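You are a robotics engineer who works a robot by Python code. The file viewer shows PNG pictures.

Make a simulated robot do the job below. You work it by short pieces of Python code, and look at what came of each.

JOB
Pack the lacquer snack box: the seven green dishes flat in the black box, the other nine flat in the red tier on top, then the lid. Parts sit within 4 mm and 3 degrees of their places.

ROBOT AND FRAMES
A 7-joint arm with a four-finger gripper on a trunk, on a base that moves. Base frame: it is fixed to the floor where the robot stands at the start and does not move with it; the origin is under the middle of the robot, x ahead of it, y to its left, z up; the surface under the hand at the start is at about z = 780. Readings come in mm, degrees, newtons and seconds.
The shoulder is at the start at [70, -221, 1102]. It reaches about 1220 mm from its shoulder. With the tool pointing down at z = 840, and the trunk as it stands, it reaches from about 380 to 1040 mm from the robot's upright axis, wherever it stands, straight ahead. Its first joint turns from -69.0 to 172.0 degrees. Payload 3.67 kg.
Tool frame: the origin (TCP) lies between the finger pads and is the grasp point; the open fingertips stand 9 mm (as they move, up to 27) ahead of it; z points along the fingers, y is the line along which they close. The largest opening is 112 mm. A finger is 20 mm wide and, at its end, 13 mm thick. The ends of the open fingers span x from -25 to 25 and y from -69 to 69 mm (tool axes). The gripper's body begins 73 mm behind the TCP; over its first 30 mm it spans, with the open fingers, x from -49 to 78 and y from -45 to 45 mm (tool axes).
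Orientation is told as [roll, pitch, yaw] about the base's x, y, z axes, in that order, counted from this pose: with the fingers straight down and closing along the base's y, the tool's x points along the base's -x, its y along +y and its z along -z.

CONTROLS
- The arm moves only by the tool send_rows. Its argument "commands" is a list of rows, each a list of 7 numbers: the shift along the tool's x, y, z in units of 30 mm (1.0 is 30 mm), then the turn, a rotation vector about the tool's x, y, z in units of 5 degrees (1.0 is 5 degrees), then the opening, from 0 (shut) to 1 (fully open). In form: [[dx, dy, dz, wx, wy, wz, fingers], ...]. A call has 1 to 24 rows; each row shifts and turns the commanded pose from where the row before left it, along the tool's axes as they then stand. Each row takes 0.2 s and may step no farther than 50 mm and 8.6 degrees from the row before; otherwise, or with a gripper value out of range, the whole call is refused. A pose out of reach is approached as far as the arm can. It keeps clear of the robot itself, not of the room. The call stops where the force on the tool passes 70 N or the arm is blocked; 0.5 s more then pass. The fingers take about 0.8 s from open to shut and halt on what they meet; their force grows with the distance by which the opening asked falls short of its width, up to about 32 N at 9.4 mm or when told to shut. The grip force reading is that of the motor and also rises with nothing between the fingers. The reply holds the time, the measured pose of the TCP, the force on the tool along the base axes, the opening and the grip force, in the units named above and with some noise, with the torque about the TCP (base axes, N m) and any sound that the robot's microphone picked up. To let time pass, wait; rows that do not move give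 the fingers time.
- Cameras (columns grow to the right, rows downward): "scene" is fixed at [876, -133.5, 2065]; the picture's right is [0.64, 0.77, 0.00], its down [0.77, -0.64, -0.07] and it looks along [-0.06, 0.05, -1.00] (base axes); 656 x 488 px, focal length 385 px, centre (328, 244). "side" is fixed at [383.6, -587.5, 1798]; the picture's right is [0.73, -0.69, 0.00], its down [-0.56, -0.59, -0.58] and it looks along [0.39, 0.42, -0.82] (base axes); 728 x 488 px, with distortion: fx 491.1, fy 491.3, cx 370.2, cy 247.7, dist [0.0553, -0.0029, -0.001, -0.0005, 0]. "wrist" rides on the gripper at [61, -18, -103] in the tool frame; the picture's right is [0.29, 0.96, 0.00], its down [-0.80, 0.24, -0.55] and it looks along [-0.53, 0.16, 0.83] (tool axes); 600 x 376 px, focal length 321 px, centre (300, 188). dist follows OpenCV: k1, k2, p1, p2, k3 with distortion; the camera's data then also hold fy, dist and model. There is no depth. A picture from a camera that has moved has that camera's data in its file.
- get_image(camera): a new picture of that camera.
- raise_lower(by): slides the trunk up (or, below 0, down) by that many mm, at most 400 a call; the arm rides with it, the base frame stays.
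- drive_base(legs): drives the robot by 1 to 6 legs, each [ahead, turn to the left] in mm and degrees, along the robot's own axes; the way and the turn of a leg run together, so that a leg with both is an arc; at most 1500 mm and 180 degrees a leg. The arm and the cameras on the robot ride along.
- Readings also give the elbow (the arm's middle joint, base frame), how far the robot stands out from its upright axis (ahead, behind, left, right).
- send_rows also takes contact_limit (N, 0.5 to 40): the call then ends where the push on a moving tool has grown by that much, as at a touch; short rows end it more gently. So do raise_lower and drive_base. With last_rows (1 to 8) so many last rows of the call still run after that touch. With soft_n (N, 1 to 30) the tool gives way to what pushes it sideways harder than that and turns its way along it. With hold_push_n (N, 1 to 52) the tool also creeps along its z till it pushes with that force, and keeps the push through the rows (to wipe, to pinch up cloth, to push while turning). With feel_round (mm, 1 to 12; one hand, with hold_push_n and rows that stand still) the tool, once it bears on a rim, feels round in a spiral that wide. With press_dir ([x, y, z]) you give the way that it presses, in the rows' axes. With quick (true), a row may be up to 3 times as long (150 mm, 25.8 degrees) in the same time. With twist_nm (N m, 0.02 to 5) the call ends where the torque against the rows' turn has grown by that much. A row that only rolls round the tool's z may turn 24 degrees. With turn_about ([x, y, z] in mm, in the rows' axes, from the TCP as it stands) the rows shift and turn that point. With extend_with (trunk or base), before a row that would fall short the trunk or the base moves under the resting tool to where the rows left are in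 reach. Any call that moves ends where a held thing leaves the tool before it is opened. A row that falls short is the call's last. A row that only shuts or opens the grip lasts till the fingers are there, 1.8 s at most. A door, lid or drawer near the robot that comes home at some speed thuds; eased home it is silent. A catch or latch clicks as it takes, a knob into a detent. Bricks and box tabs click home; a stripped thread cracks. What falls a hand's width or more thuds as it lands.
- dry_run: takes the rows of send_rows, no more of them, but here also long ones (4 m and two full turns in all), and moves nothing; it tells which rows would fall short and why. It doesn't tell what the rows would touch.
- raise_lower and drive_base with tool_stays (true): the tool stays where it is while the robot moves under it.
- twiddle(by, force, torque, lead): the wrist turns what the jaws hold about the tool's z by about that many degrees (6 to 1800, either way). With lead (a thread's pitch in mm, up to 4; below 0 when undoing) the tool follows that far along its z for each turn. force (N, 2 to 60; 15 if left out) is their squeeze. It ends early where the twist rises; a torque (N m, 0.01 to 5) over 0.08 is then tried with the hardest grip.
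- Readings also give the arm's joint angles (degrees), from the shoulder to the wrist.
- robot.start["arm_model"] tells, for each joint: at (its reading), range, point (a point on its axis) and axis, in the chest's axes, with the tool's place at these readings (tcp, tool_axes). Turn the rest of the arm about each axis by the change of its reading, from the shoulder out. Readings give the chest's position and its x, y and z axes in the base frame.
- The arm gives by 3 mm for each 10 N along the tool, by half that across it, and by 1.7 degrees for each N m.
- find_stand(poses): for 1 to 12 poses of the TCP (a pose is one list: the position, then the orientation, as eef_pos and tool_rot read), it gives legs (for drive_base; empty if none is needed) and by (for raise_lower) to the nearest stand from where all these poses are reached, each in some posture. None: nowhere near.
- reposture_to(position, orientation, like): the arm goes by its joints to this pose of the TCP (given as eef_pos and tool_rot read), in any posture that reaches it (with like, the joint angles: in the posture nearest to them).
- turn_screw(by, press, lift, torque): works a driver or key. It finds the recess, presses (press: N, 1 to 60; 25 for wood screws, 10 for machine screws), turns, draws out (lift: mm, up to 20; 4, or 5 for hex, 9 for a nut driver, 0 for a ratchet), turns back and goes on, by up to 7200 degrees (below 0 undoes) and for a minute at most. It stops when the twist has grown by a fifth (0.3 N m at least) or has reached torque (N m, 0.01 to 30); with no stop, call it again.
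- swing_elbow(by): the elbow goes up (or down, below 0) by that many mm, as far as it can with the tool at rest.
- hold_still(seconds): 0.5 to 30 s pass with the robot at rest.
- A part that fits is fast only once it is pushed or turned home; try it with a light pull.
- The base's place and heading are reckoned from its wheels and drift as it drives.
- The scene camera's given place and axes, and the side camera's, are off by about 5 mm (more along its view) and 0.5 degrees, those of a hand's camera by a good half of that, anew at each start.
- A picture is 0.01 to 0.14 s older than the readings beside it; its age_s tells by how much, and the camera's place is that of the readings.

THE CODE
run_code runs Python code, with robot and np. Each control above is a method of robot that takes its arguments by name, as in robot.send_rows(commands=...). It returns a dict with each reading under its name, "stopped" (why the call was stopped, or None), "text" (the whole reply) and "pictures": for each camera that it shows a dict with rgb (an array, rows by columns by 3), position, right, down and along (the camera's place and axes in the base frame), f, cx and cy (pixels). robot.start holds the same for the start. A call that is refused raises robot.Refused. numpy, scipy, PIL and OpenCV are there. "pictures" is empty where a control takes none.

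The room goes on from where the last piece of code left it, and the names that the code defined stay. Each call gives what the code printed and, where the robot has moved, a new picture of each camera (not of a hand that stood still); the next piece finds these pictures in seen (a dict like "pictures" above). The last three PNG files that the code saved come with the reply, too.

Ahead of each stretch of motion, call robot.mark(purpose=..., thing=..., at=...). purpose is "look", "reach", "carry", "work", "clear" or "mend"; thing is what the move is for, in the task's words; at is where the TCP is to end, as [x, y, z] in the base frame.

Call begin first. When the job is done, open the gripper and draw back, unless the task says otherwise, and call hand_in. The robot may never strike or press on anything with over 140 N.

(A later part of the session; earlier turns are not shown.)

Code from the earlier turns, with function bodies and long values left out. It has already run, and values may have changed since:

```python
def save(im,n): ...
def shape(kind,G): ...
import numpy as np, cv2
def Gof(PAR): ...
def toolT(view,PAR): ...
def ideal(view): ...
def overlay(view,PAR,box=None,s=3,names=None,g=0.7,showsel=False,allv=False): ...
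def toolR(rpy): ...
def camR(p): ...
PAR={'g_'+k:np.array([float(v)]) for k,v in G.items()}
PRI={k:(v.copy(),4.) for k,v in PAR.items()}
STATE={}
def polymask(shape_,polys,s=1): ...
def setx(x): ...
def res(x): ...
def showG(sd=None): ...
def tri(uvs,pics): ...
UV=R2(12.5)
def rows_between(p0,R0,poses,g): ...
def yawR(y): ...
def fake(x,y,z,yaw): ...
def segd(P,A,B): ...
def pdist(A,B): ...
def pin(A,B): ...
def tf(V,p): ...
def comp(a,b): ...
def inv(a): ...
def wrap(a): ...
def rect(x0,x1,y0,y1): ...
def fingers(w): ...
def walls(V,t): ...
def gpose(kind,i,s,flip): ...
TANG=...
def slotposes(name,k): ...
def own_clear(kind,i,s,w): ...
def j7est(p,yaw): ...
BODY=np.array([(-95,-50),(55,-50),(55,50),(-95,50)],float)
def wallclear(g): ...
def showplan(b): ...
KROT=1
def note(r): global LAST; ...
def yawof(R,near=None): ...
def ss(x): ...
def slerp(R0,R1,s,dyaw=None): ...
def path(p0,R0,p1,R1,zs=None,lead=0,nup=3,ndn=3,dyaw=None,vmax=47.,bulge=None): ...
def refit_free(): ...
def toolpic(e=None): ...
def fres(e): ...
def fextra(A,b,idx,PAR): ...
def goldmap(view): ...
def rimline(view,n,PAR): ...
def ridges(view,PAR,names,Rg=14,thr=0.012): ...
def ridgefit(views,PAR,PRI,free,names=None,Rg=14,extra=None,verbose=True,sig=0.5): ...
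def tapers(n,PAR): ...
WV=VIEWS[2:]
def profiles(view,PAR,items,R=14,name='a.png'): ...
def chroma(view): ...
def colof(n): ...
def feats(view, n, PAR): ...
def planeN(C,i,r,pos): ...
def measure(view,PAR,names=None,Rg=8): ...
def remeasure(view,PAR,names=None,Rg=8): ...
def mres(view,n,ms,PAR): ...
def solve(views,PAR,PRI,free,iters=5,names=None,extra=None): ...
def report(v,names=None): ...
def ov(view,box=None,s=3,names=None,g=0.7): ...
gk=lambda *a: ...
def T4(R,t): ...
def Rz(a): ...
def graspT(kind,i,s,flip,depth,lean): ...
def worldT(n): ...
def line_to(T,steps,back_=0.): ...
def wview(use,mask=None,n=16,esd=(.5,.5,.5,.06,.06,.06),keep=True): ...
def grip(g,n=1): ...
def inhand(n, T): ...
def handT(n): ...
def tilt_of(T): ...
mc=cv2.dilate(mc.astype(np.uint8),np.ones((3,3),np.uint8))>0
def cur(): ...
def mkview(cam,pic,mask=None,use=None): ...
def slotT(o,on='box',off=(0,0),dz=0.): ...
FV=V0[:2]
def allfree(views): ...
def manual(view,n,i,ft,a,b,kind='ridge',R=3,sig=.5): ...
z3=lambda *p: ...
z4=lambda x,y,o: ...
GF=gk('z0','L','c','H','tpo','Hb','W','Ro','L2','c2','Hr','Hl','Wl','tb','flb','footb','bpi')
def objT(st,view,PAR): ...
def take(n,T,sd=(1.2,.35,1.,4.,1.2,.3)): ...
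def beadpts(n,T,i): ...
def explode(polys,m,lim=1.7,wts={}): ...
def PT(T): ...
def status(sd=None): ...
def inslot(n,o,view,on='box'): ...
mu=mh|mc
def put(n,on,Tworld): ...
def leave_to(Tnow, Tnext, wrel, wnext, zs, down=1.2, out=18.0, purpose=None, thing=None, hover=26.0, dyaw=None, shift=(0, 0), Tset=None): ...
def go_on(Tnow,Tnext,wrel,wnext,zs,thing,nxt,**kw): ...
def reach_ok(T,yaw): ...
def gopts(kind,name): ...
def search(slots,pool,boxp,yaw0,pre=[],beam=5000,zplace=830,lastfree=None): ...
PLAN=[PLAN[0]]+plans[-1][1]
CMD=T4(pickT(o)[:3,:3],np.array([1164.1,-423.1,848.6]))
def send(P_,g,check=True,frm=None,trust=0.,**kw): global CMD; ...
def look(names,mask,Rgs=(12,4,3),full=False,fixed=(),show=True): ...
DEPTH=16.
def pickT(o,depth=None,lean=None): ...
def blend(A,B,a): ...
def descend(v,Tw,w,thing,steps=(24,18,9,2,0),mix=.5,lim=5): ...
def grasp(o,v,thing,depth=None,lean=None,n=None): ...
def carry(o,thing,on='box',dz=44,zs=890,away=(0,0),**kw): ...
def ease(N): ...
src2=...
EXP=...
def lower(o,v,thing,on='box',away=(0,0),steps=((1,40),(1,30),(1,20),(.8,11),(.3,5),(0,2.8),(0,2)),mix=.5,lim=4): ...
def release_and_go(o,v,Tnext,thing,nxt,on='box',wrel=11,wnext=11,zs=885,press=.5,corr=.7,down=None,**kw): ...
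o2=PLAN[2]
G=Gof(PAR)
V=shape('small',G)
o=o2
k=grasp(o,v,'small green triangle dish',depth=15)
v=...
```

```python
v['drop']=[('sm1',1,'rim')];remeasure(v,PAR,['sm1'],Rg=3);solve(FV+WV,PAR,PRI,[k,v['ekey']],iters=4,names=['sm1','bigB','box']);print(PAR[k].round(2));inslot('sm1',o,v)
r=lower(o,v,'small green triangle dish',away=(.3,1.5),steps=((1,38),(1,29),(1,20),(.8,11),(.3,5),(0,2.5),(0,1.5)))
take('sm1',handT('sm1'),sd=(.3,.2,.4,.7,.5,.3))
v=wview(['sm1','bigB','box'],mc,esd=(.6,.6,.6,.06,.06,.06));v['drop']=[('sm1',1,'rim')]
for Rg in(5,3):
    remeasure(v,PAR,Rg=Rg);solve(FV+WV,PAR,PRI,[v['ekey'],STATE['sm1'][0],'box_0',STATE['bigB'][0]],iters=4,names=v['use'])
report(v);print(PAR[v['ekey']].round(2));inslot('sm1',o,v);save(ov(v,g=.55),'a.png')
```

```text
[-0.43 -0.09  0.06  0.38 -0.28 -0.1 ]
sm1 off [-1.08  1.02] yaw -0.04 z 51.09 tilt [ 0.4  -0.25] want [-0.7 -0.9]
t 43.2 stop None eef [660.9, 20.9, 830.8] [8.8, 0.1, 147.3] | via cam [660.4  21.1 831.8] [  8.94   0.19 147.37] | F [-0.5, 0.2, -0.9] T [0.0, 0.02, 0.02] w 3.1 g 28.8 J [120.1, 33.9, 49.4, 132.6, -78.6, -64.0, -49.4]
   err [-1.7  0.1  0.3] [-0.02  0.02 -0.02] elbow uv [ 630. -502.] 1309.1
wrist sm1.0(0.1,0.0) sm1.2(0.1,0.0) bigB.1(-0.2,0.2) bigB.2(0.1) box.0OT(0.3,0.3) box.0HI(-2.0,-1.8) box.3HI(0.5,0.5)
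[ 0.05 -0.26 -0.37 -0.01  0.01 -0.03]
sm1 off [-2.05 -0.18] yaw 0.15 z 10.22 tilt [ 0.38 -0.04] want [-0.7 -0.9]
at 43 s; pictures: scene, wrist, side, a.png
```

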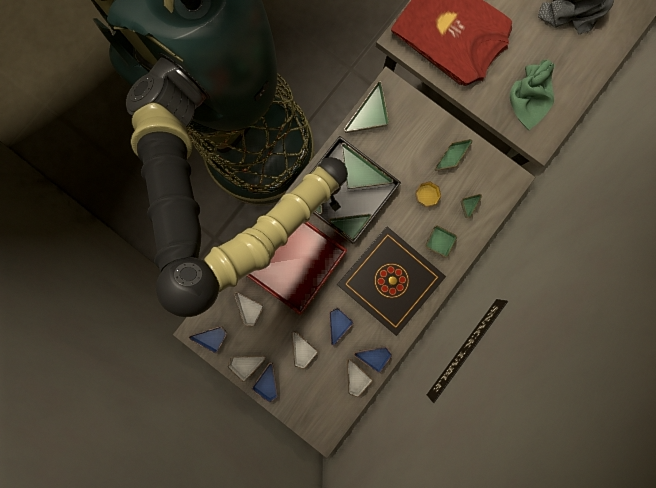

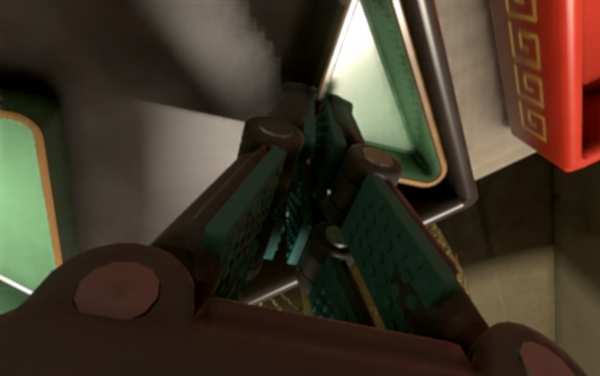

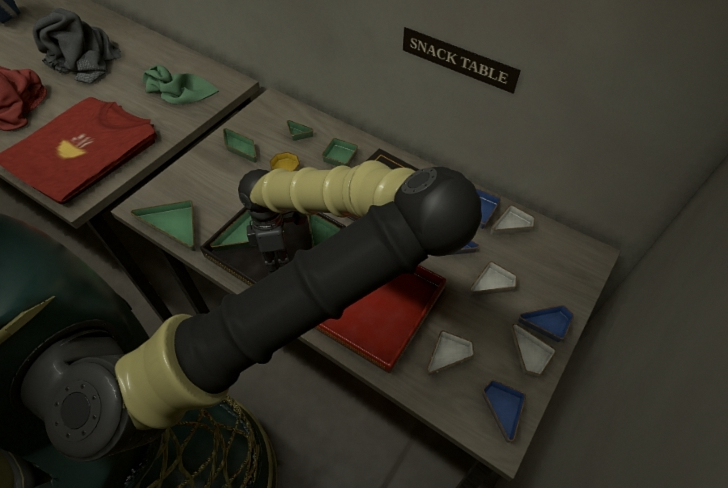

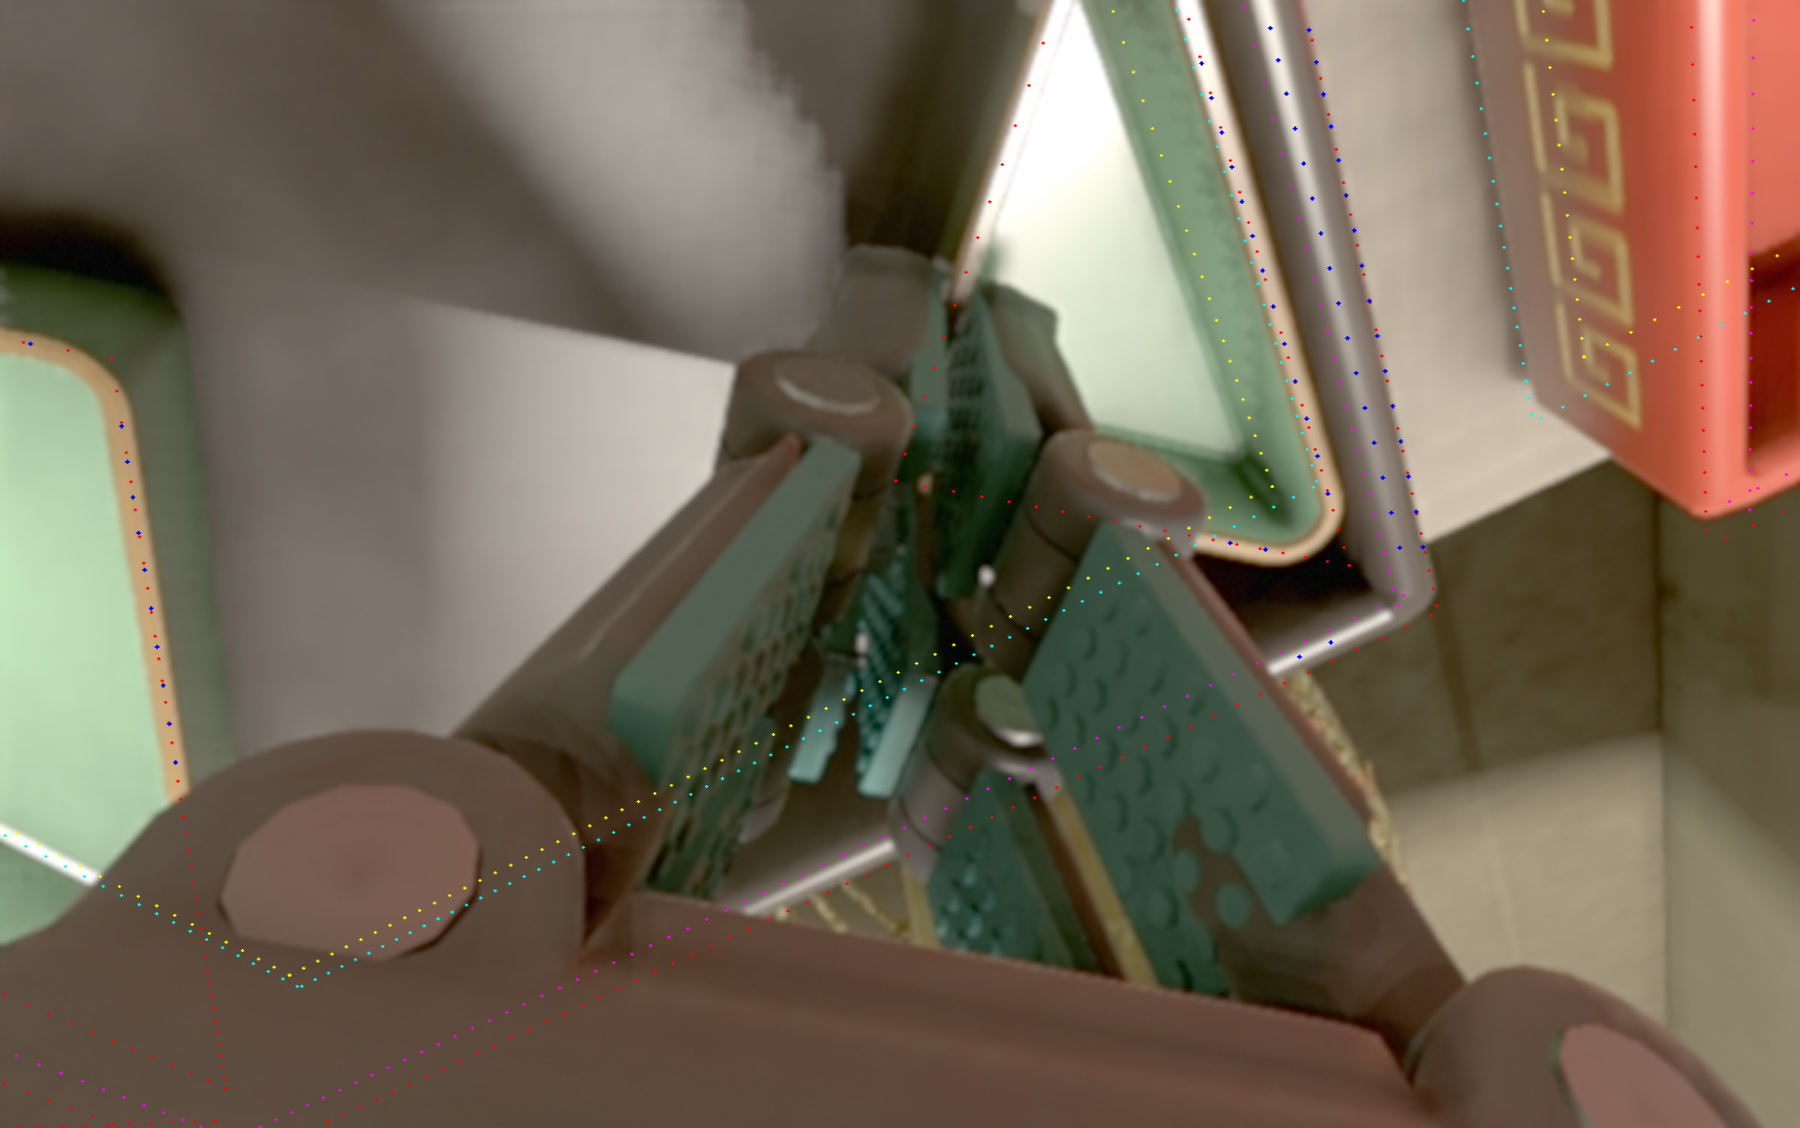

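```python
o2=PLAN[3];o2['s']=38.
r=release_and_go(o,v,pickT(o2,lean=8),'small green triangle dish','large green triangle dish',hover=27,wnext=13,corr=.6)
o=o2;v=look(['bigA','box','par'],mu,full=True);save(ov(v,g=.55),'a.png')
print((np.linalg.inv(T4(*toolT(v,PAR)))@pickT(o,lean=8))[:3].round(3))
G=Gof(PAR);gb=comp(o['sp'],gpose('big',o['side'],o['s'],o['flip']))
for s_ in('s1','big2','med'): print(s_,min(pdist(tf(f,gb),tf(shape(TANG[s_][0],G),slotposes(s_,KROT)[0])) for f in fingers(11)))
print('own',own_clear('big',o['side'],o['s'],13))
```

```text
shift [ 0.89 -0.25] down 1.5
t 44.3 stop None eef [662.0, 24.7, 850.3] [8.7, 0.1, 147.3] | via cam [662.2  24.5 850.1] [8.8100e+00 1.3000e-01 1.4729e+02] | F [0.2, 0.3, 0.2] T [0.0, -0.01, 0.0] w 10.9 g 0.0 J [121.5, 34.2, 50.7, 132.5, -76.3, -65.2, -50.4]
   err [-2.7  1.3  1. ] [ 0.12 -0.01 -0.09] elbow uv [ 622. -508.] 1314.6
rows 15
t 47.7 stop None eef [606.0, 310.4, 845.1] [7.9, 0.3, 60.4] | via cam [605.6 309.4 845.7] [ 7.91  0.19 60.32] | F [0.0, 0.1, -0.6] T [0.0, 0.01, -0.01] w 11.8 g 0.1 J [124.6, 0.5, 53.5, 115.0, -56.5, -42.1, 39.2]
   err [-1.6 -0.4  0.9] [-0.21  0.01 -0.1 ] elbow uv [ 668. -213.] 1379.4
{'L': 241.13, 'c': 0.85, 'Ro': 45.84, 'c2': 0.34, 'L2': 240.44, 'H': 24.89, 'W': 254.55, 'tb': 5.42, 'Hb': 41.2, 'flb': 9.18, 'Hr': 46.24, 'Hl': 7.48, 'Wl': 253.87, 'z0': 782.35, 'tpo': 3.52, 'bpi': 2.0, 'footb': -0.21, 'flv': -2.78} cam [-1.28  0.47  1.4   0.29  0.04 -0.2  -0.05]
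wrist bigA.0(0.5,-0.1) bigA.1(-0.5,0.2) bigA.2(-0.1,0.1)
e [-0.1   0.1   0.1   0.01  0.    0.01] {'bigA': ([550.45, 330.91, -74.64], [0.33, 0.36, 0.11]), 'box': ([705.44, 95.3, 12.47], [0.3, 0.27, 0.09]), 'par': ([841.9, 450.24, -73.5], [0.32, 0.34, 0.15])}
[[ 1.0000e+00  1.0000e-03 -3.0000e-03 -1.0910e+00]
 [-1.0000e-03  1.0000e+00  1.0000e-03 -1.4840e+00]
 [ 3.0000e-03 -1.0000e-03  1.0000e+00  2.7606e+01]]
s1 15.419200641278172
big2 21.52453569254616
med 69.16826039506972
own 17.408582930490258
at 48 s; pictures: scene, wrist, side, a.png
```

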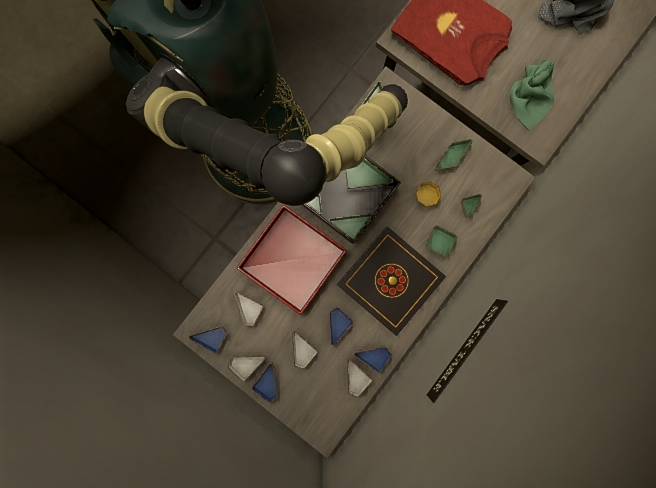

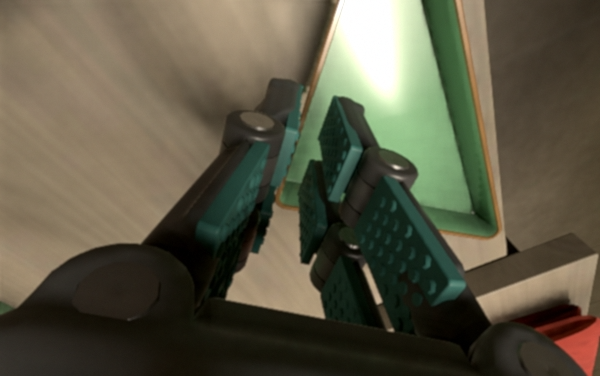

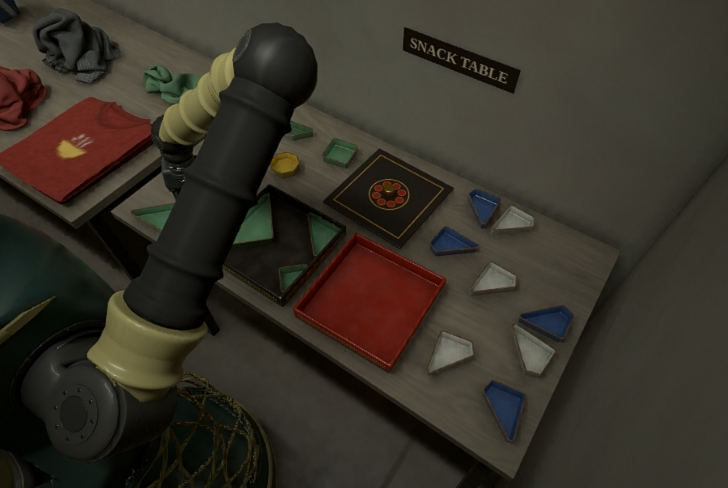

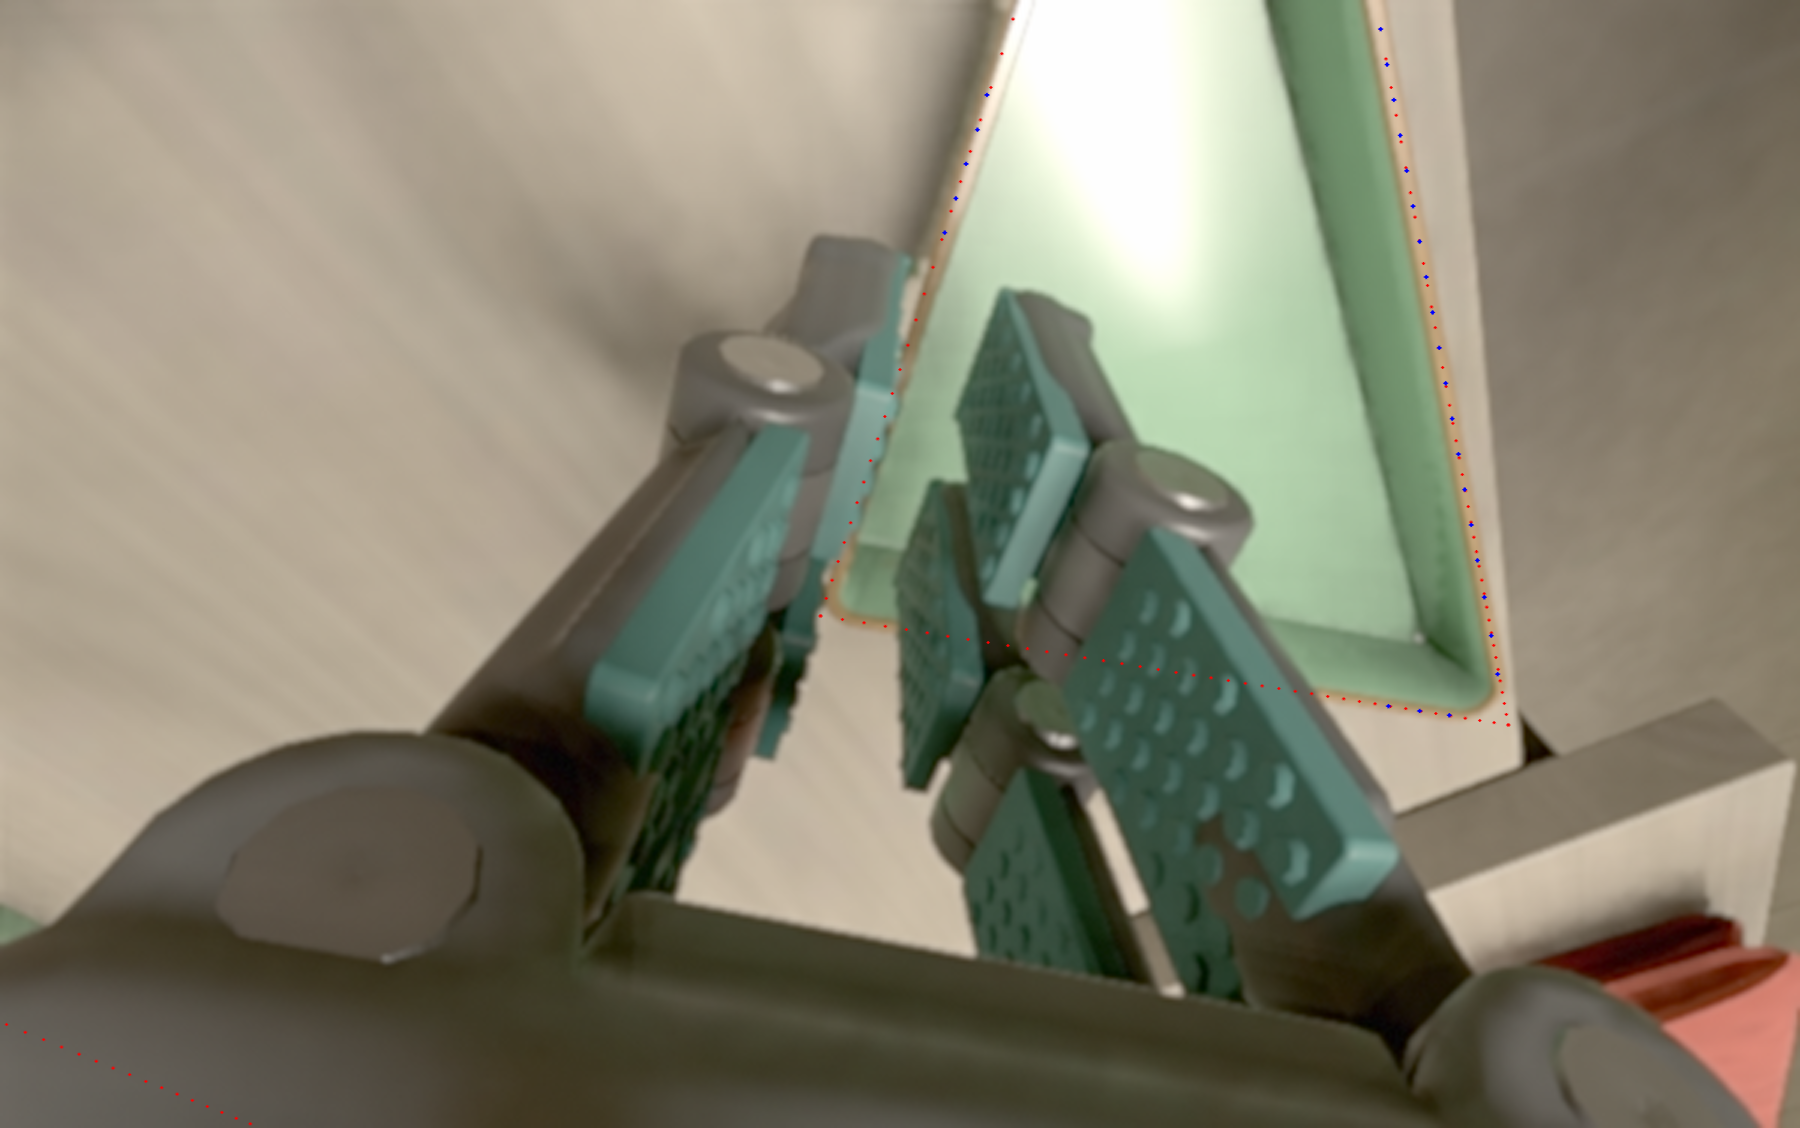

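```python
CMD[:3,3]+=[-1.2,.4,.5]
_send=send
def send(P_,g,check=True,frm=None,trust=.2,**kw): return _send(P_,g,check=check,frm=frm,trust=trust,**kw)
o['s']=35.
def pick(o,v,thing,w=12,depth=None,lean=None,others=(),steps=(22,16,8,2,0),tol=2.5):
    Tw=pickT(o,depth,lean);r=descend(v,Tw,w,thing,steps=steps)
    if r['stopped']: return None
    v2=look([o['dish'],*others],mu,Rgs=(6,3));D=np.linalg.inv(T4(*toolT(v2,PAR)))@pickT(o,depth,lean);print('left over',D[:3,3].round(2))
    if np.abs(D[:3,3]).max()>tol: return None
    return grasp(o,v2,thing,depth,lean)
k=pick(o,v,'large green triangle dish',lean=8)
if k:
    r=carry(o,'large green triangle dish',away=(1.5,0),dz=44,zs=890)
    v=look(['bigA','sm1','bigB','box'],mc,Rgs=(7,3),full=True);inslot('bigA',o,v);inslot('sm1',PLAN[2],v);inslot('bigB',PLAN[0],v);save(ov(v,g=.55),'a.png')
```

```text
t 49.2 stop None eef [602.5, 309.7, 817.3] [7.8, -0.2, 60.4] | via cam [601.2 309.9 817.1] [ 7.85 -0.22 60.35] | F [-0.8, 0.2, 0.1] T [0.0, 0.02, 0.02] w 11.8 g 0.0 J [123.3, -1.2, 51.6, 115.1, -59.0, -39.1, 41.0]
   err [-1.1 -0.  -0.5] [ 0.02 -0.23 -0.06] elbow uv [ 675. -195.] 1368.8
wrist bigA.0(0.4,-0.2) bigA.1(-0.6,0.7) bigA.2(-0.0,0.2)
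e [ 0.92  0.53  0.07  0.02  0.   -0.  ] {'bigA': ([550.44, 330.89, -74.66], [0.06, 0.1, 0.07])}
left over [ 0.86 -0.28 -0.77]
t 49.8 stop None eef [602.7, 309.7, 817.1] [7.8, -0.2, 60.4] | via cam [601.5 309.9 816.9] [ 7.87 -0.22 60.31] | F [-0.6, -0.1, 1.0] T [-0.01, 0.06, -0.01] w 3.2 g 29.2 J [123.3, -1.1, 51.5, 115.1, -59.0, -39.0, 41.0]
   > mean force: [0.22, 0.07, 0.13]
rows 11
t 52.4 stop None eef [679.1, 54.3, 868.7] [7.7, 0.0, 57.6] | via cam [678.3  53.6 870.2] [ 7.77 -0.12 57.58] | F [0.4, 0.4, -2.0] T [-0.06, -0.13, -0.01] w 3.2 g 29.0 J [132.5, 29.3, 39.6, 130.8, -64.7, -45.0, 27.9]
   err [-0.3 -0.8 -0.9] [-0.02 -0.26  0.1 ] elbow uv [ 591. -467.] 1398.3
{'L': 241.59, 'c': 0.9, 'Ro': 45.87, 'c2': 0.34, 'L2': 240.5, 'H': 24.79, 'W': 254.57, 'tb': 5.42, 'Hb': 41.2, 'flb': 9.1, 'Hr': 46.15, 'Hl': 7.48, 'Wl': 253.87, 'z0': 782.31, 'tpo': 3.44, 'bpi': 1.98, 'footb': -0.23, 'flv': -2.74} cam [-1.43  0.54  1.58  0.29  0.07 -0.22 -0.14]
wrist bigA.0(0.5,-0.1) bigA.1(-0.9,2.3) bigA.2(-0.2,0.2) sm1.1(0.2,0.3) sm1.2(0.0) box.1OT(0.3,-1.2)
e [-0.58 -0.03 -0.79 -0.01  0.03 -0.  ] {'bigA': ([0.19, -0.55, 0.11, 0.84, 0.39, -0.09], [0.44, 0.17, 0.67, 0.36, 0.56, 0.14]), 'sm1': ([666.77, -17.61, 13.33], [0.56, 0.6, 0.48]), 'bigB': ([687.76, 174.88, -167.39], [0.32, 0.41, 0.14]), 'box': ([705.41, 95.25, 12.51], [0.29, 0.26, 0.09])}
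bigA off [ 0.06 -1.51] yaw 0.2 z 50.37 tilt [-0.93 -0.55] want [-0.9  0. ]
sm1 off [-1.77 -1.15] yaw 0.82 z 9.1 tilt [-0.  0.] want [-0.7 -0.9]
bigB off [0.03 1.04] yaw 0.1 z 9.1 tilt [-0.  0.] want [-0.3  1. ]
at 52 s; pictures: scene, wrist, side, a.png
```

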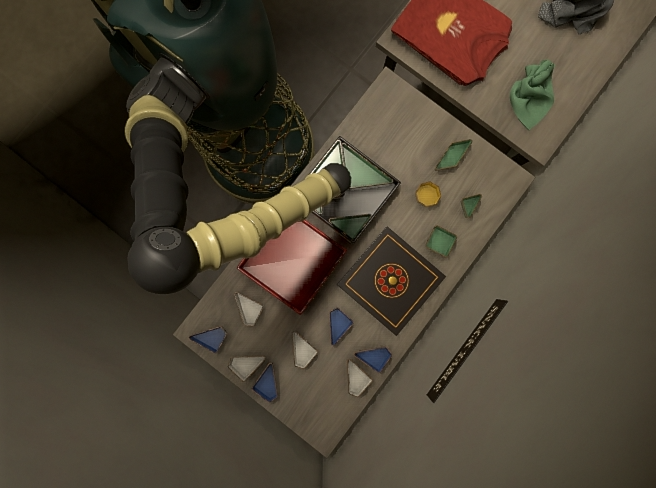

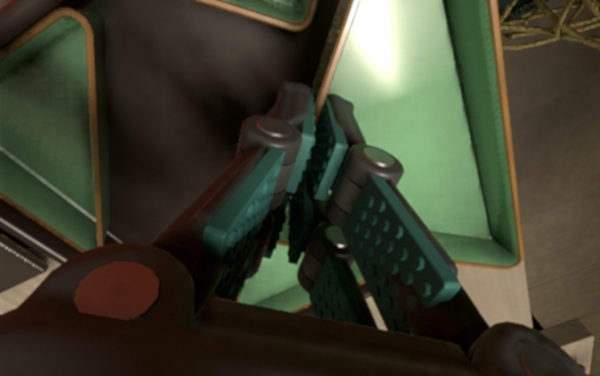

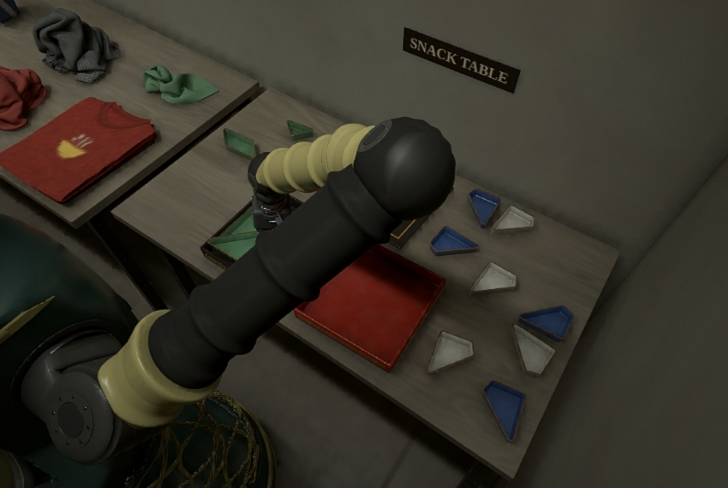

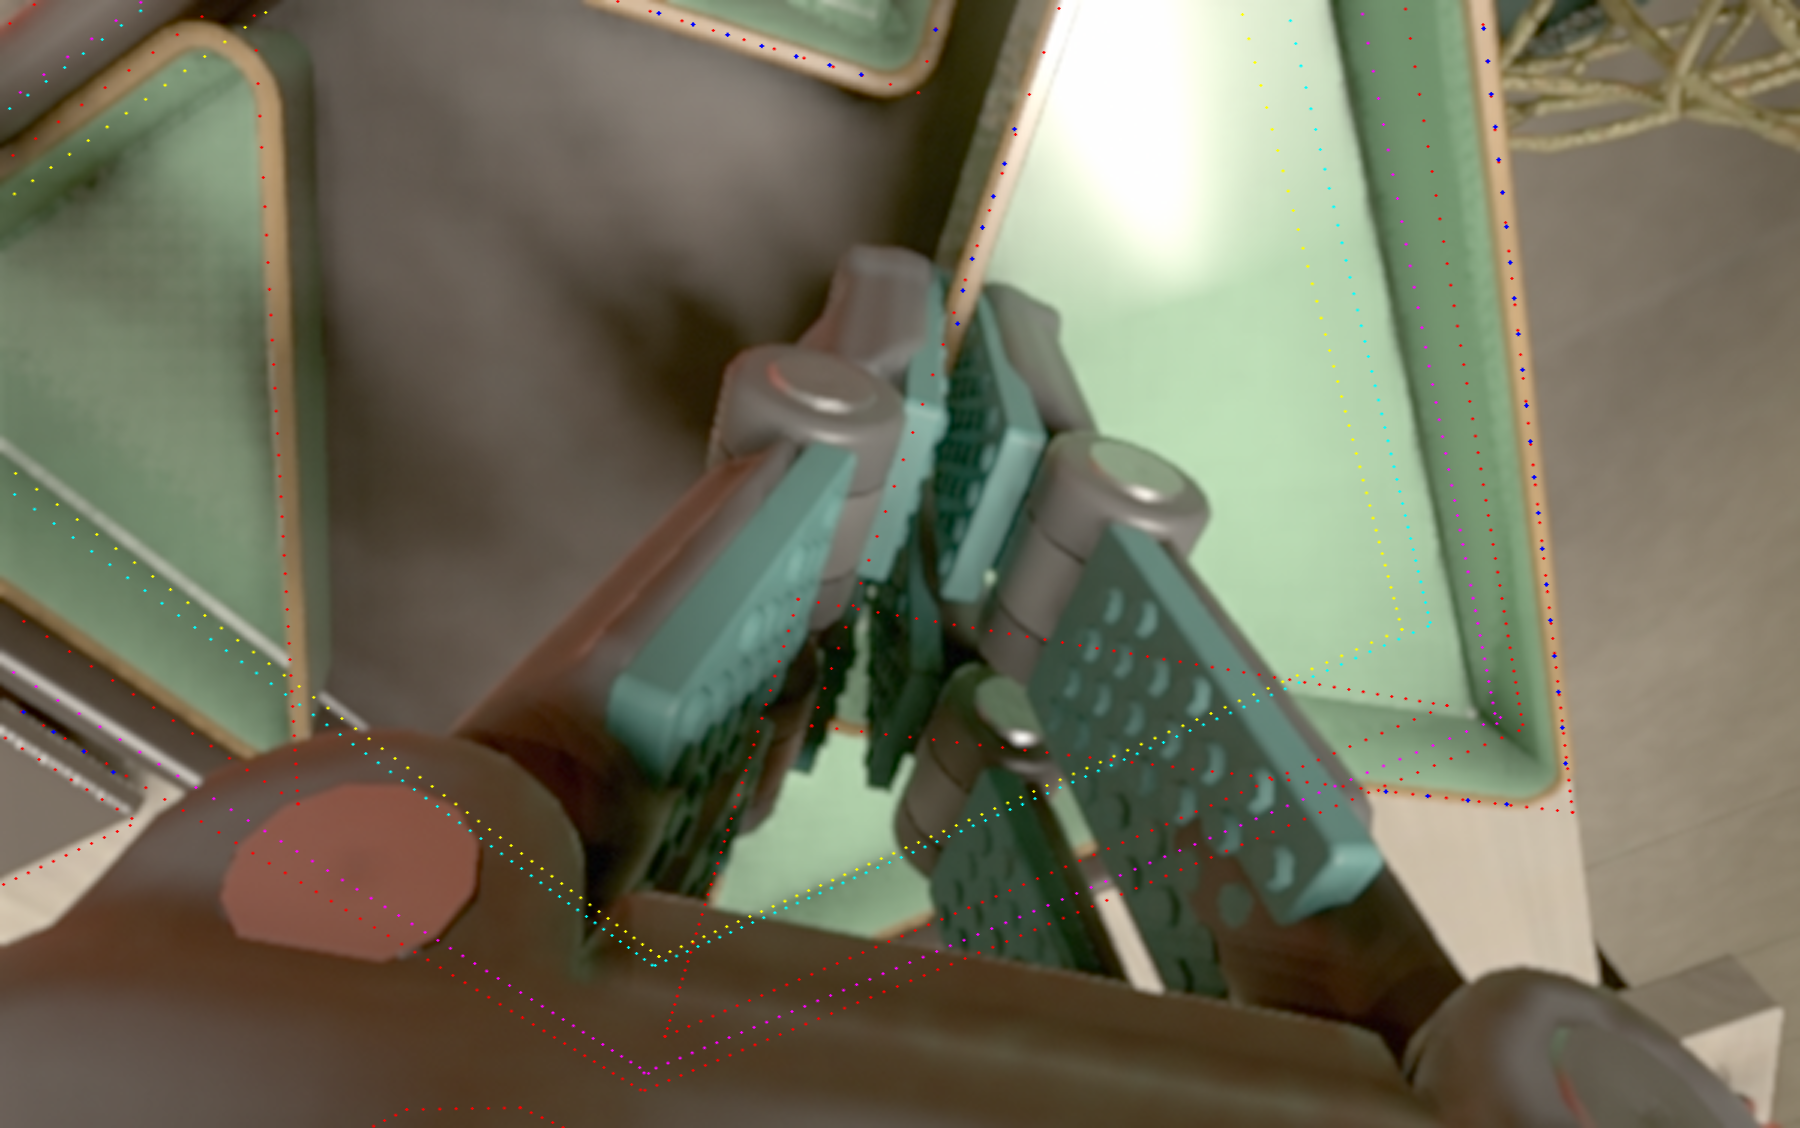

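```python
def relook(v,names,drop=(),Rgs=(6,3),full=False):
    v['use']=names;v['drop']=list(drop)+v.get('drop',[])
    v['M']=[m for m in v['M'] if (m['n'],m['i'],m['ft']) not in v['drop']]
    for Rg in Rgs:
        solve(FV+WV,PAR,PRI,[v['ekey']]+[v['state'][n][0] for n in names],iters=4,names=names);remeasure(v,PAR,Rg=Rg)
    solve(FV+WV,PAR,PRI,(allfree(FV+WV)+GF) if full else [v['ekey']]+[v['state'][n][0] for n in names],iters=5,names=None if full else names)
    report(v);print('e',PAR[v['ekey']].round(2))
manual(v,'box',1,'HI',z3(3,660),z3(190,777))
relook(v,['bigA','sm1','bigB','box','med'],[('box',1,'OT'),('bigA',1,'rim')],full=True);status()
for n,oo in(('bigA',o),('sm1',PLAN[2]),('bigB',PLAN[0]),('med',PLAN[1])): inslot(n,oo,v)
print(PAR[k].round(2))
EXP['big1']=np.array([-.7,0.1])
r=lower(o,v,'large green triangle dish',away=(1.2,0),steps=((1,39),(1,30),(1,21),(.8,12),(.3,6),(0,3),(0,1.8)))
take('bigA',handT('bigA'),sd=(.3,.2,.4,.7,.5,.2))
v=look(['bigA','sm1','bigB','med','box'],mc,Rgs=(4,3))
for n,oo in(('bigA',o),('sm1',PLAN[2]),('bigB',PLAN[0]),('med',PLAN[1])): inslot(n,oo,v)
save(ov(v,g=.55),'a.png')
```

```text
wrist box.1HI(0.4,0.5) bigA.0(0.2,0.2) bigA.2(-0.0,0.1) sm1.1(0.2,0.2) sm1.2(0.0) med.0(0.3,0.6) med.1(0.5,-0.2) med.2(-0.1,0.0)
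e [ 0.78  0.28  0.92  0.01 -0.03  0.  ]
{'L': 241.09, 'c': 0.83, 'Ro': 45.87, 'c2': 0.35, 'L2': 240.52, 'H': 24.88, 'W': 254.54, 'tb': 5.47, 'Hb': 41.17, 'flb': 9.2, 'Hr': 46.25, 'Hl': 7.49, 'Wl': 253.88, 'z0': 782.32, 'tpo': 3.51, 'bpi': 1.99, 'footb': -0.24, 'flv': -2.76} cam [-1.32  0.48  1.45  0.29  0.04 -0.2  -0.12]
bigA off [ 1.43 -1.01] yaw 0.13 z 51.86 tilt [-0.9  -1.11] want [-0.9  0. ]
sm1 off [-0.24 -1.19] yaw 0.82 z 9.2 tilt [-0.  0.] want [-0.7 -0.9]
bigB off [0.09 0.94] yaw 0.12 z 9.2 tilt [-0.  0.] want [-0.3  1. ]
med off [ 0.87 -0.7 ] yaw -0.08 z 9.2 tilt [-0.  0.] want [ 0.9 -0.9]
[-0.   -0.    0.    1.18  0.   -0.03]
t 54.8 stop None eef [677.3, 55.6, 828.6] [9.2, 0.2, 57.0] | via cam [676.7  56.4 828.8] [ 9.33  0.09 56.91] | F [-0.3, 0.3, -1.8] T [-0.06, -0.12, -0.02] w 3.2 g 29.5 J [128.6, 27.9, 37.7, 130.1, -67.6, -41.3, 29.3]
   err [-0.6  1.5  0.7] [ 0.    0.06 -0.48] elbow uv [ 615. -459.] 1374.7
wrist bigA.0(1.4,-0.2) bigA.1(-1.2,0.2) bigA.2(-0.2,0.7) sm1.1(-0.1,-0.0) sm1.2(0.2,0.0) bigB.0(-0.2,0.1) med.0(-0.2,-0.0) med.2(-0.2) box.2OT(-0.6,-0.8) box.2HI(1.1,0.9) box.3OT(0.5,0.1)
e [ 0.43 -0.68 -0.23 -0.07 -0.01  0.03] {'bigA': ([-0.02, -0.61, 0.16, -0.57, -0.06, -0.15], [0.24, 0.1, 0.36, 0.19, 0.33, 0.1]), 'sm1': ([667.99, -17.09, 12.8], [0.11, 0.1, 0.22]), 'bigB': ([687.8, 174.65, -167.44], [0.1, 0.05, 0.11]), 'med': ([802.02, 33.59, -122.66], [0.1, 0.12, 0.1]), 'box': ([705.26, 95.26, 12.45], [0.05, 0.05, 0.04])}
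bigA off [-0.53  1.14] yaw -0.35 z 11.75 tilt [0.44 0.52] want [-0.7  0.1]
sm1 off [-0.35 -1.22] yaw 0.35 z 9.2 tilt [-0.  0.] want [-0.7 -0.9]
bigB off [0.06 0.93] yaw 0.11 z 9.2 tilt [-0.  0.] want [-0.3  1. ]
med off [ 0.82 -0.71] yaw -0.11 z 9.2 tilt [-0.  0.] want [ 0.9 -0.9]
at 55 s; pictures: scene, wrist, side, a.png
```

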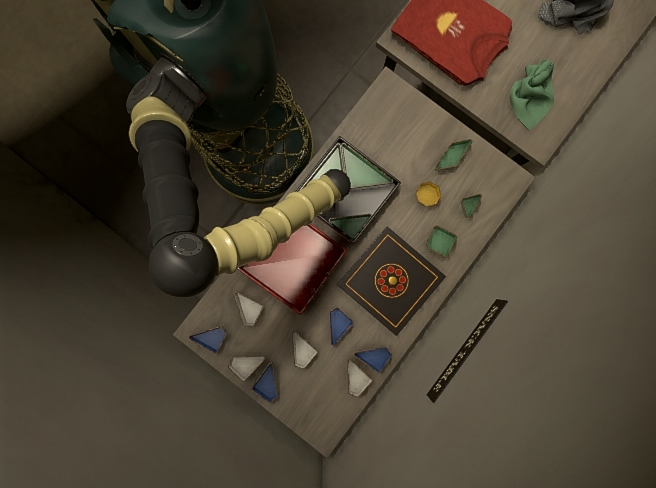

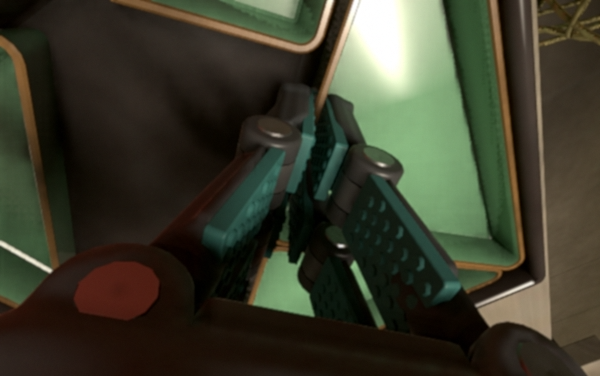

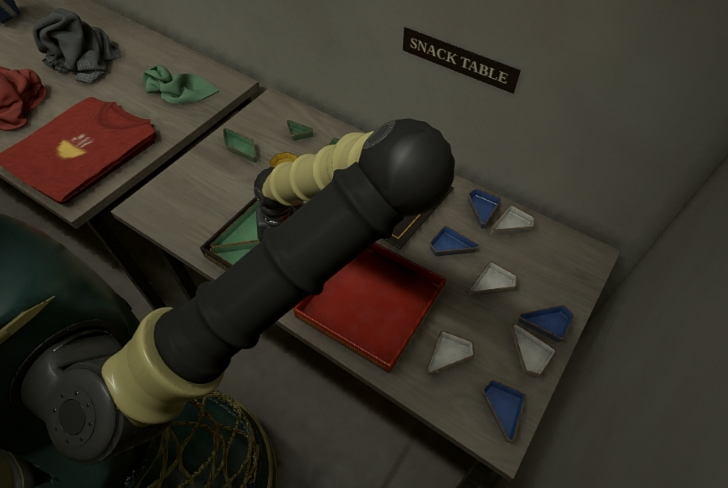

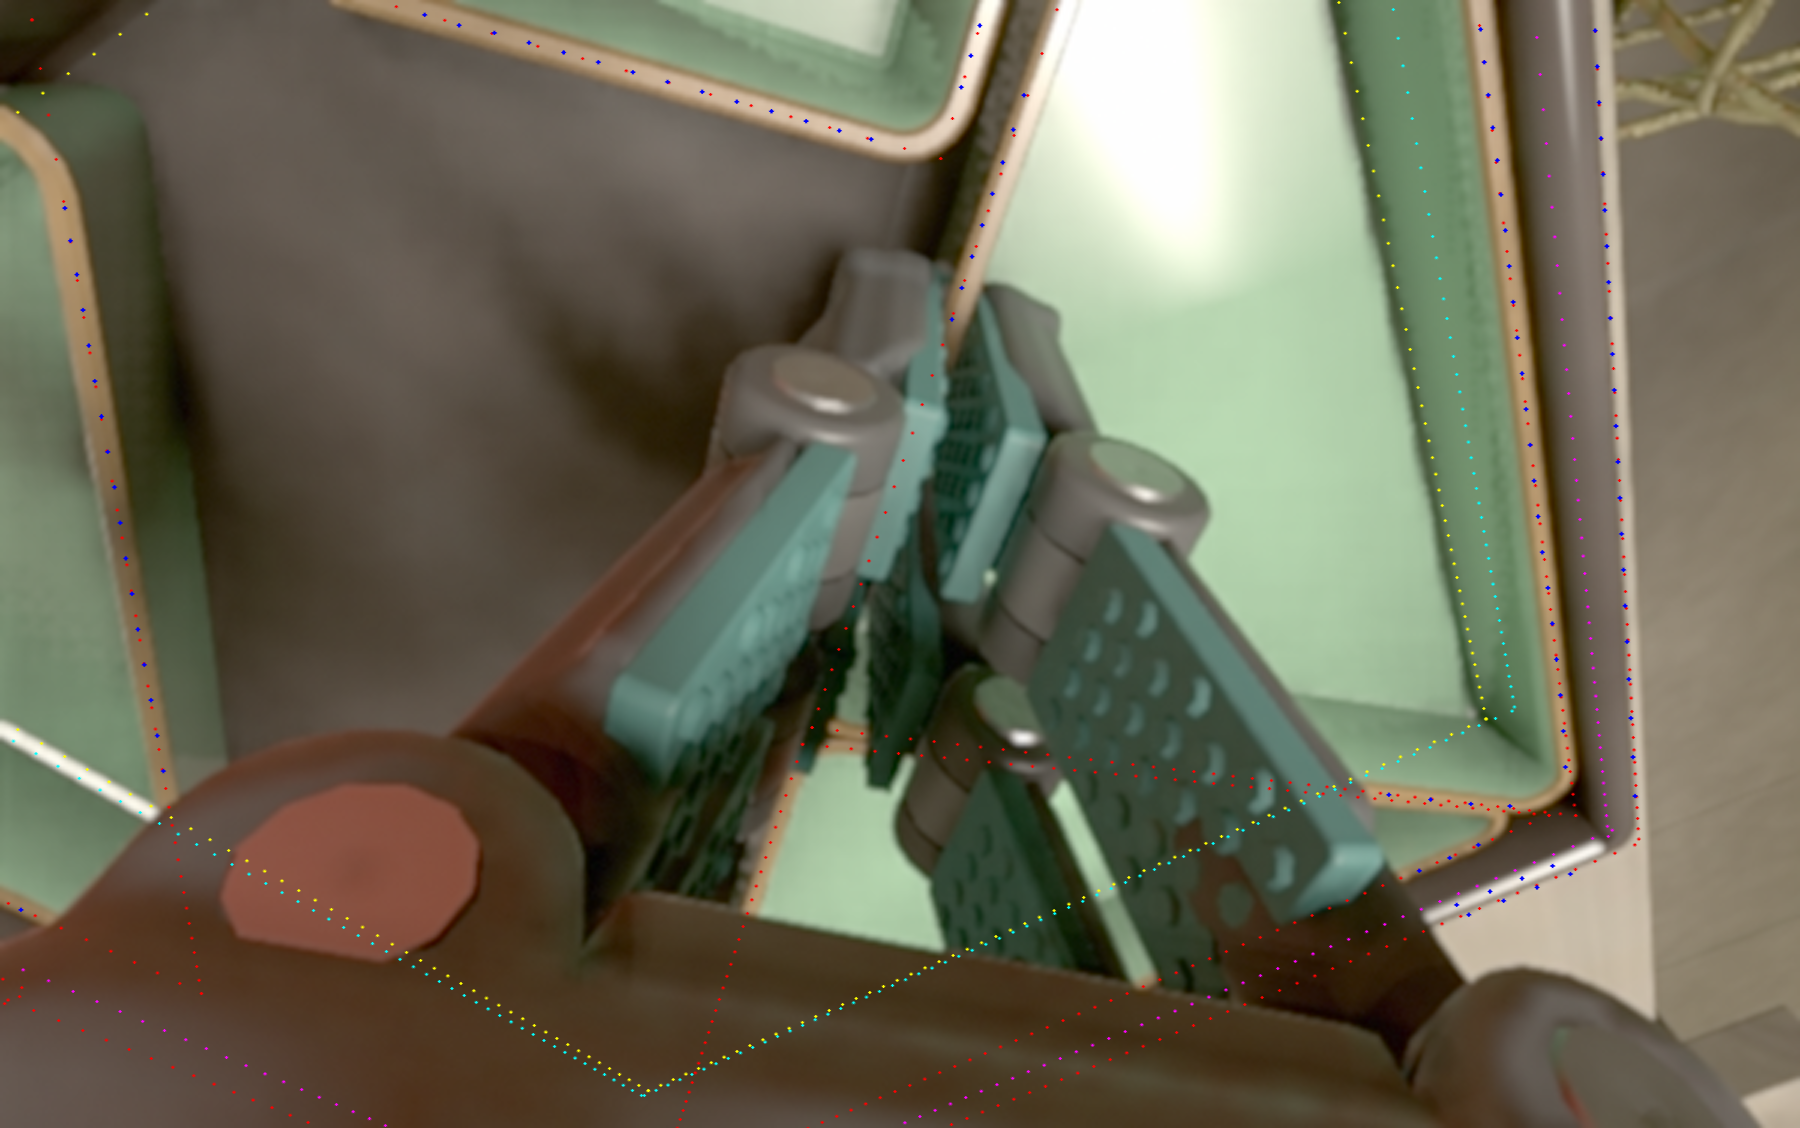

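```python
src2=src2.replace("if ft=='rim' and c_[k]>np.log(.35): continue","if ft=='rim' and c_[k]>np.log(.35): continue\n                if ft=='rim' and colof(n) in('green','blue') and view['cam']=='wrist' and Sg[s_][:,E+cand[k]-12:E+cand[k]+int(hw[s_].mean()*4)+12,2].mean(0).max()>200: continue");exec(src2)
relook(v,v['use'],Rgs=(3,));inslot('bigA',o,v)
def release_and_go(o,v,Tnext,thing,nxt,on='box',wrel=11,wnext=11,zs=885,press=.5,corr=.65,down=None,out=None,**kw):
    Tt=T4(*toolT(v,PAR));n=o['dish'];Tn=Tt@handT(n);Ts=slotT(o,on,off=EXP[o['slot']])
    sh=(Ts[:2,3]-Tn[:2,3])*corr;sh=sh if np.linalg.norm(sh)>.3 else sh*0
    dy=wrap(np.degrees(np.arctan2(Ts[1,0],Ts[0,0])-np.arctan2(Tn[1,0],Tn[0,0])))*corr;dy=dy if abs(dy)>.12 else 0
    dn=Tn[2,3]-Ts[2,3]+press if down is None else down
    M=T4(Rz(dy),Tn[:3,3]-Rz(dy)@Tn[:3,3]+[*sh,-dn]);put(n,on,M@Tn);print('shift',sh.round(2),'turn',round(dy,2),'down',round(dn,2))
    p,R=PT(M@CMD);P_=[(p,R),(p,R),(p-R[:,2]*(out or DEPTH+4),R)];g=[0,wrel/112,wrel/112]
    Q=path(*P_[-1],Tnext[:3,3]-Tnext[:3,2]*kw.pop('hover',28),Tnext[:3,:3],zs=zs,lead=1,nup=2,**kw)
    gq=[(wrel+(wnext-wrel)*ss((i-1)/max(len(Q)*.5,1)))/112 for i in range(len(Q))]
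    t=robot.dry_run(commands=rows_between(*PT(CMD),(P_+Q)[1:] if len(Q)<23 else (P_+Q)[1::2]+Q[-1:],0))['text']
    if 'every row is in reach' not in t: print('DRY:',t);STATE[n]=v['state'][n];raise RuntimeError('reach')
    robot.mark(purpose='clear',thing=thing,at=P_[-1][0].round(1).tolist())
    r=send(P_,g,check=False,trust=.1)
    if r['stopped']: return r
    robot.mark(purpose='reach',thing=nxt,at=Tnext[:3,3].round(1).tolist());print('rows',len(Q))
    return send(Q,gq,trust=.1)
o2=PLAN[4];print(o2['gp'],wallclear(o2['gp']),pickT(o2).round(2))
B=tf(BODY,np.r_[pickT(o2)[:2,3]-pickT(o2)[:2,2]*150,o2['gp'][2]])@UV;print(B.round())
r=release_and_go(o,v,pickT(o2),'large green triangle dish','green square dish',wnext=12)
o=o2;v=look(['sq','oct','sm2','par'],mu,full=True);save(ov(v,g=.55),'a.png')
print((np.linalg.inv(T4(*toolT(v,PAR)))@pickT(o))[:3].round(3))
```

```text
wrist bigA.0(1.4,-0.2) bigA.1(-0.9,0.1) bigA.2(-0.3,0.7) sm1.1(-0.0,-0.0) bigB.0(-0.2,0.1) med.0(-0.2,-0.0) med.2(-0.2) box.2OT(-0.5,-0.8) box.2HI(1.1,0.9) box.3OT(0.4,0.1)
e [ 0.47 -0.71 -0.24 -0.06 -0.    0.04]
bigA off [-0.52  1.09] yaw -0.34 z 11.74 tilt [0.45 0.54] want [-0.7  0.1]
[1069.95654902  242.51530009  112.42429111] 46.29101864438849 [[ 3.80000e-01 -9.10000e-01 -1.40000e-01  1.07327e+03]
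 [-9.20000e-01 -3.80000e-01 -6.00000e-02  2.42700e+02]
 [ 0.00000e+00  1.50000e-01 -9.90000e-01  8.17900e+02]
 [ 0.00000e+00  0.00000e+00  0.00000e+00  1.00000e+00]]
[[1188.  -76.]
 [1162.   71.]
 [1063.   54.]
 [1089.  -94.]]
shift [ 0.03 -0.66] turn 0.22 down 3.04
t 56.0 stop None eef [682.7, 54.0, 844.7] [9.3, 0.1, 57.6] | via cam [680.1  53.4 844.4] [ 9.33  0.14 57.52] | F [-0.4, 0.5, -0.6] T [0.01, 0.03, -0.01] w 10.6 g 0.0 J [129.5, 29.3, 38.8, 129.9, -66.0, -43.5, 27.4]
   err [ 1.1  1.  -0.3] [-0.03  0.07 -0.  ] elbow uv [ 605. -471.] 1379.6
rows 14
t 59.6 stop None eef [1076.9, 246.3, 843.7] [8.7, -0.1, 112.5] | via cam [1076.2  244.4  844.7] [  8.81  -0.   112.49] | F [-0.3, -1.0, 0.5] T [0.02, -0.01, 0.02] w 10.6 g 0.2 J [100.2, 4.2, 57.3, 48.0, -56.2, -82.1, -63.9]
   err [-0.6  1.1 -1.4] [-0.12  0.29  0.01] elbow uv [ 746. -245.] 1174.5
{'L': 241.57, 'c': 0.87, 'Ro': 45.93, 'c2': 0.35, 'L2': 240.66, 'H': 24.64, 'W': 254.39, 'tb': 5.54, 'Hb': 41.05, 'flb': 9.16, 'Hr': 46.25, 'Hl': 7.49, 'Wl': 253.87, 'z0': 782.35, 'tpo': 3.26, 'bpi': 1.95, 'footb': -0.37, 'flv': -2.81} cam [-1.41  0.68  1.66  0.32  0.05 -0.19 -0.17]
wrist sq.1(-0.1,0.1) sq.1OB(-0.2,-0.5) sq.3(0.6,0.1) oct.5(-0.3,0.0) oct.6(0.1)
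e [-0.05  0.03 -0.39 -0.   -0.02 -0.01] {'sq': ([1035.35, 227.11, 22.76], [0.47, 0.69, 0.44]), 'oct': ([888.77, 296.79, -5.44], [0.35, 0.34, 1.43]), 'sm2': ([1005.67, 384.02, 110.02], [0.53, 0.61, 0.94]), 'par': ([841.8, 450.35, -73.5], [0.3, 0.32, 0.15])}
[[ 1.0000e+00  5.0000e-03  1.0000e-03  9.4800e-01]
 [-5.0000e-03  1.0000e+00 -5.0000e-03 -1.0110e+00]
 [-1.0000e-03  5.0000e-03  1.0000e+00  2.6259e+01]]
at 60 s; pictures: scene, wrist, side, a.png
```

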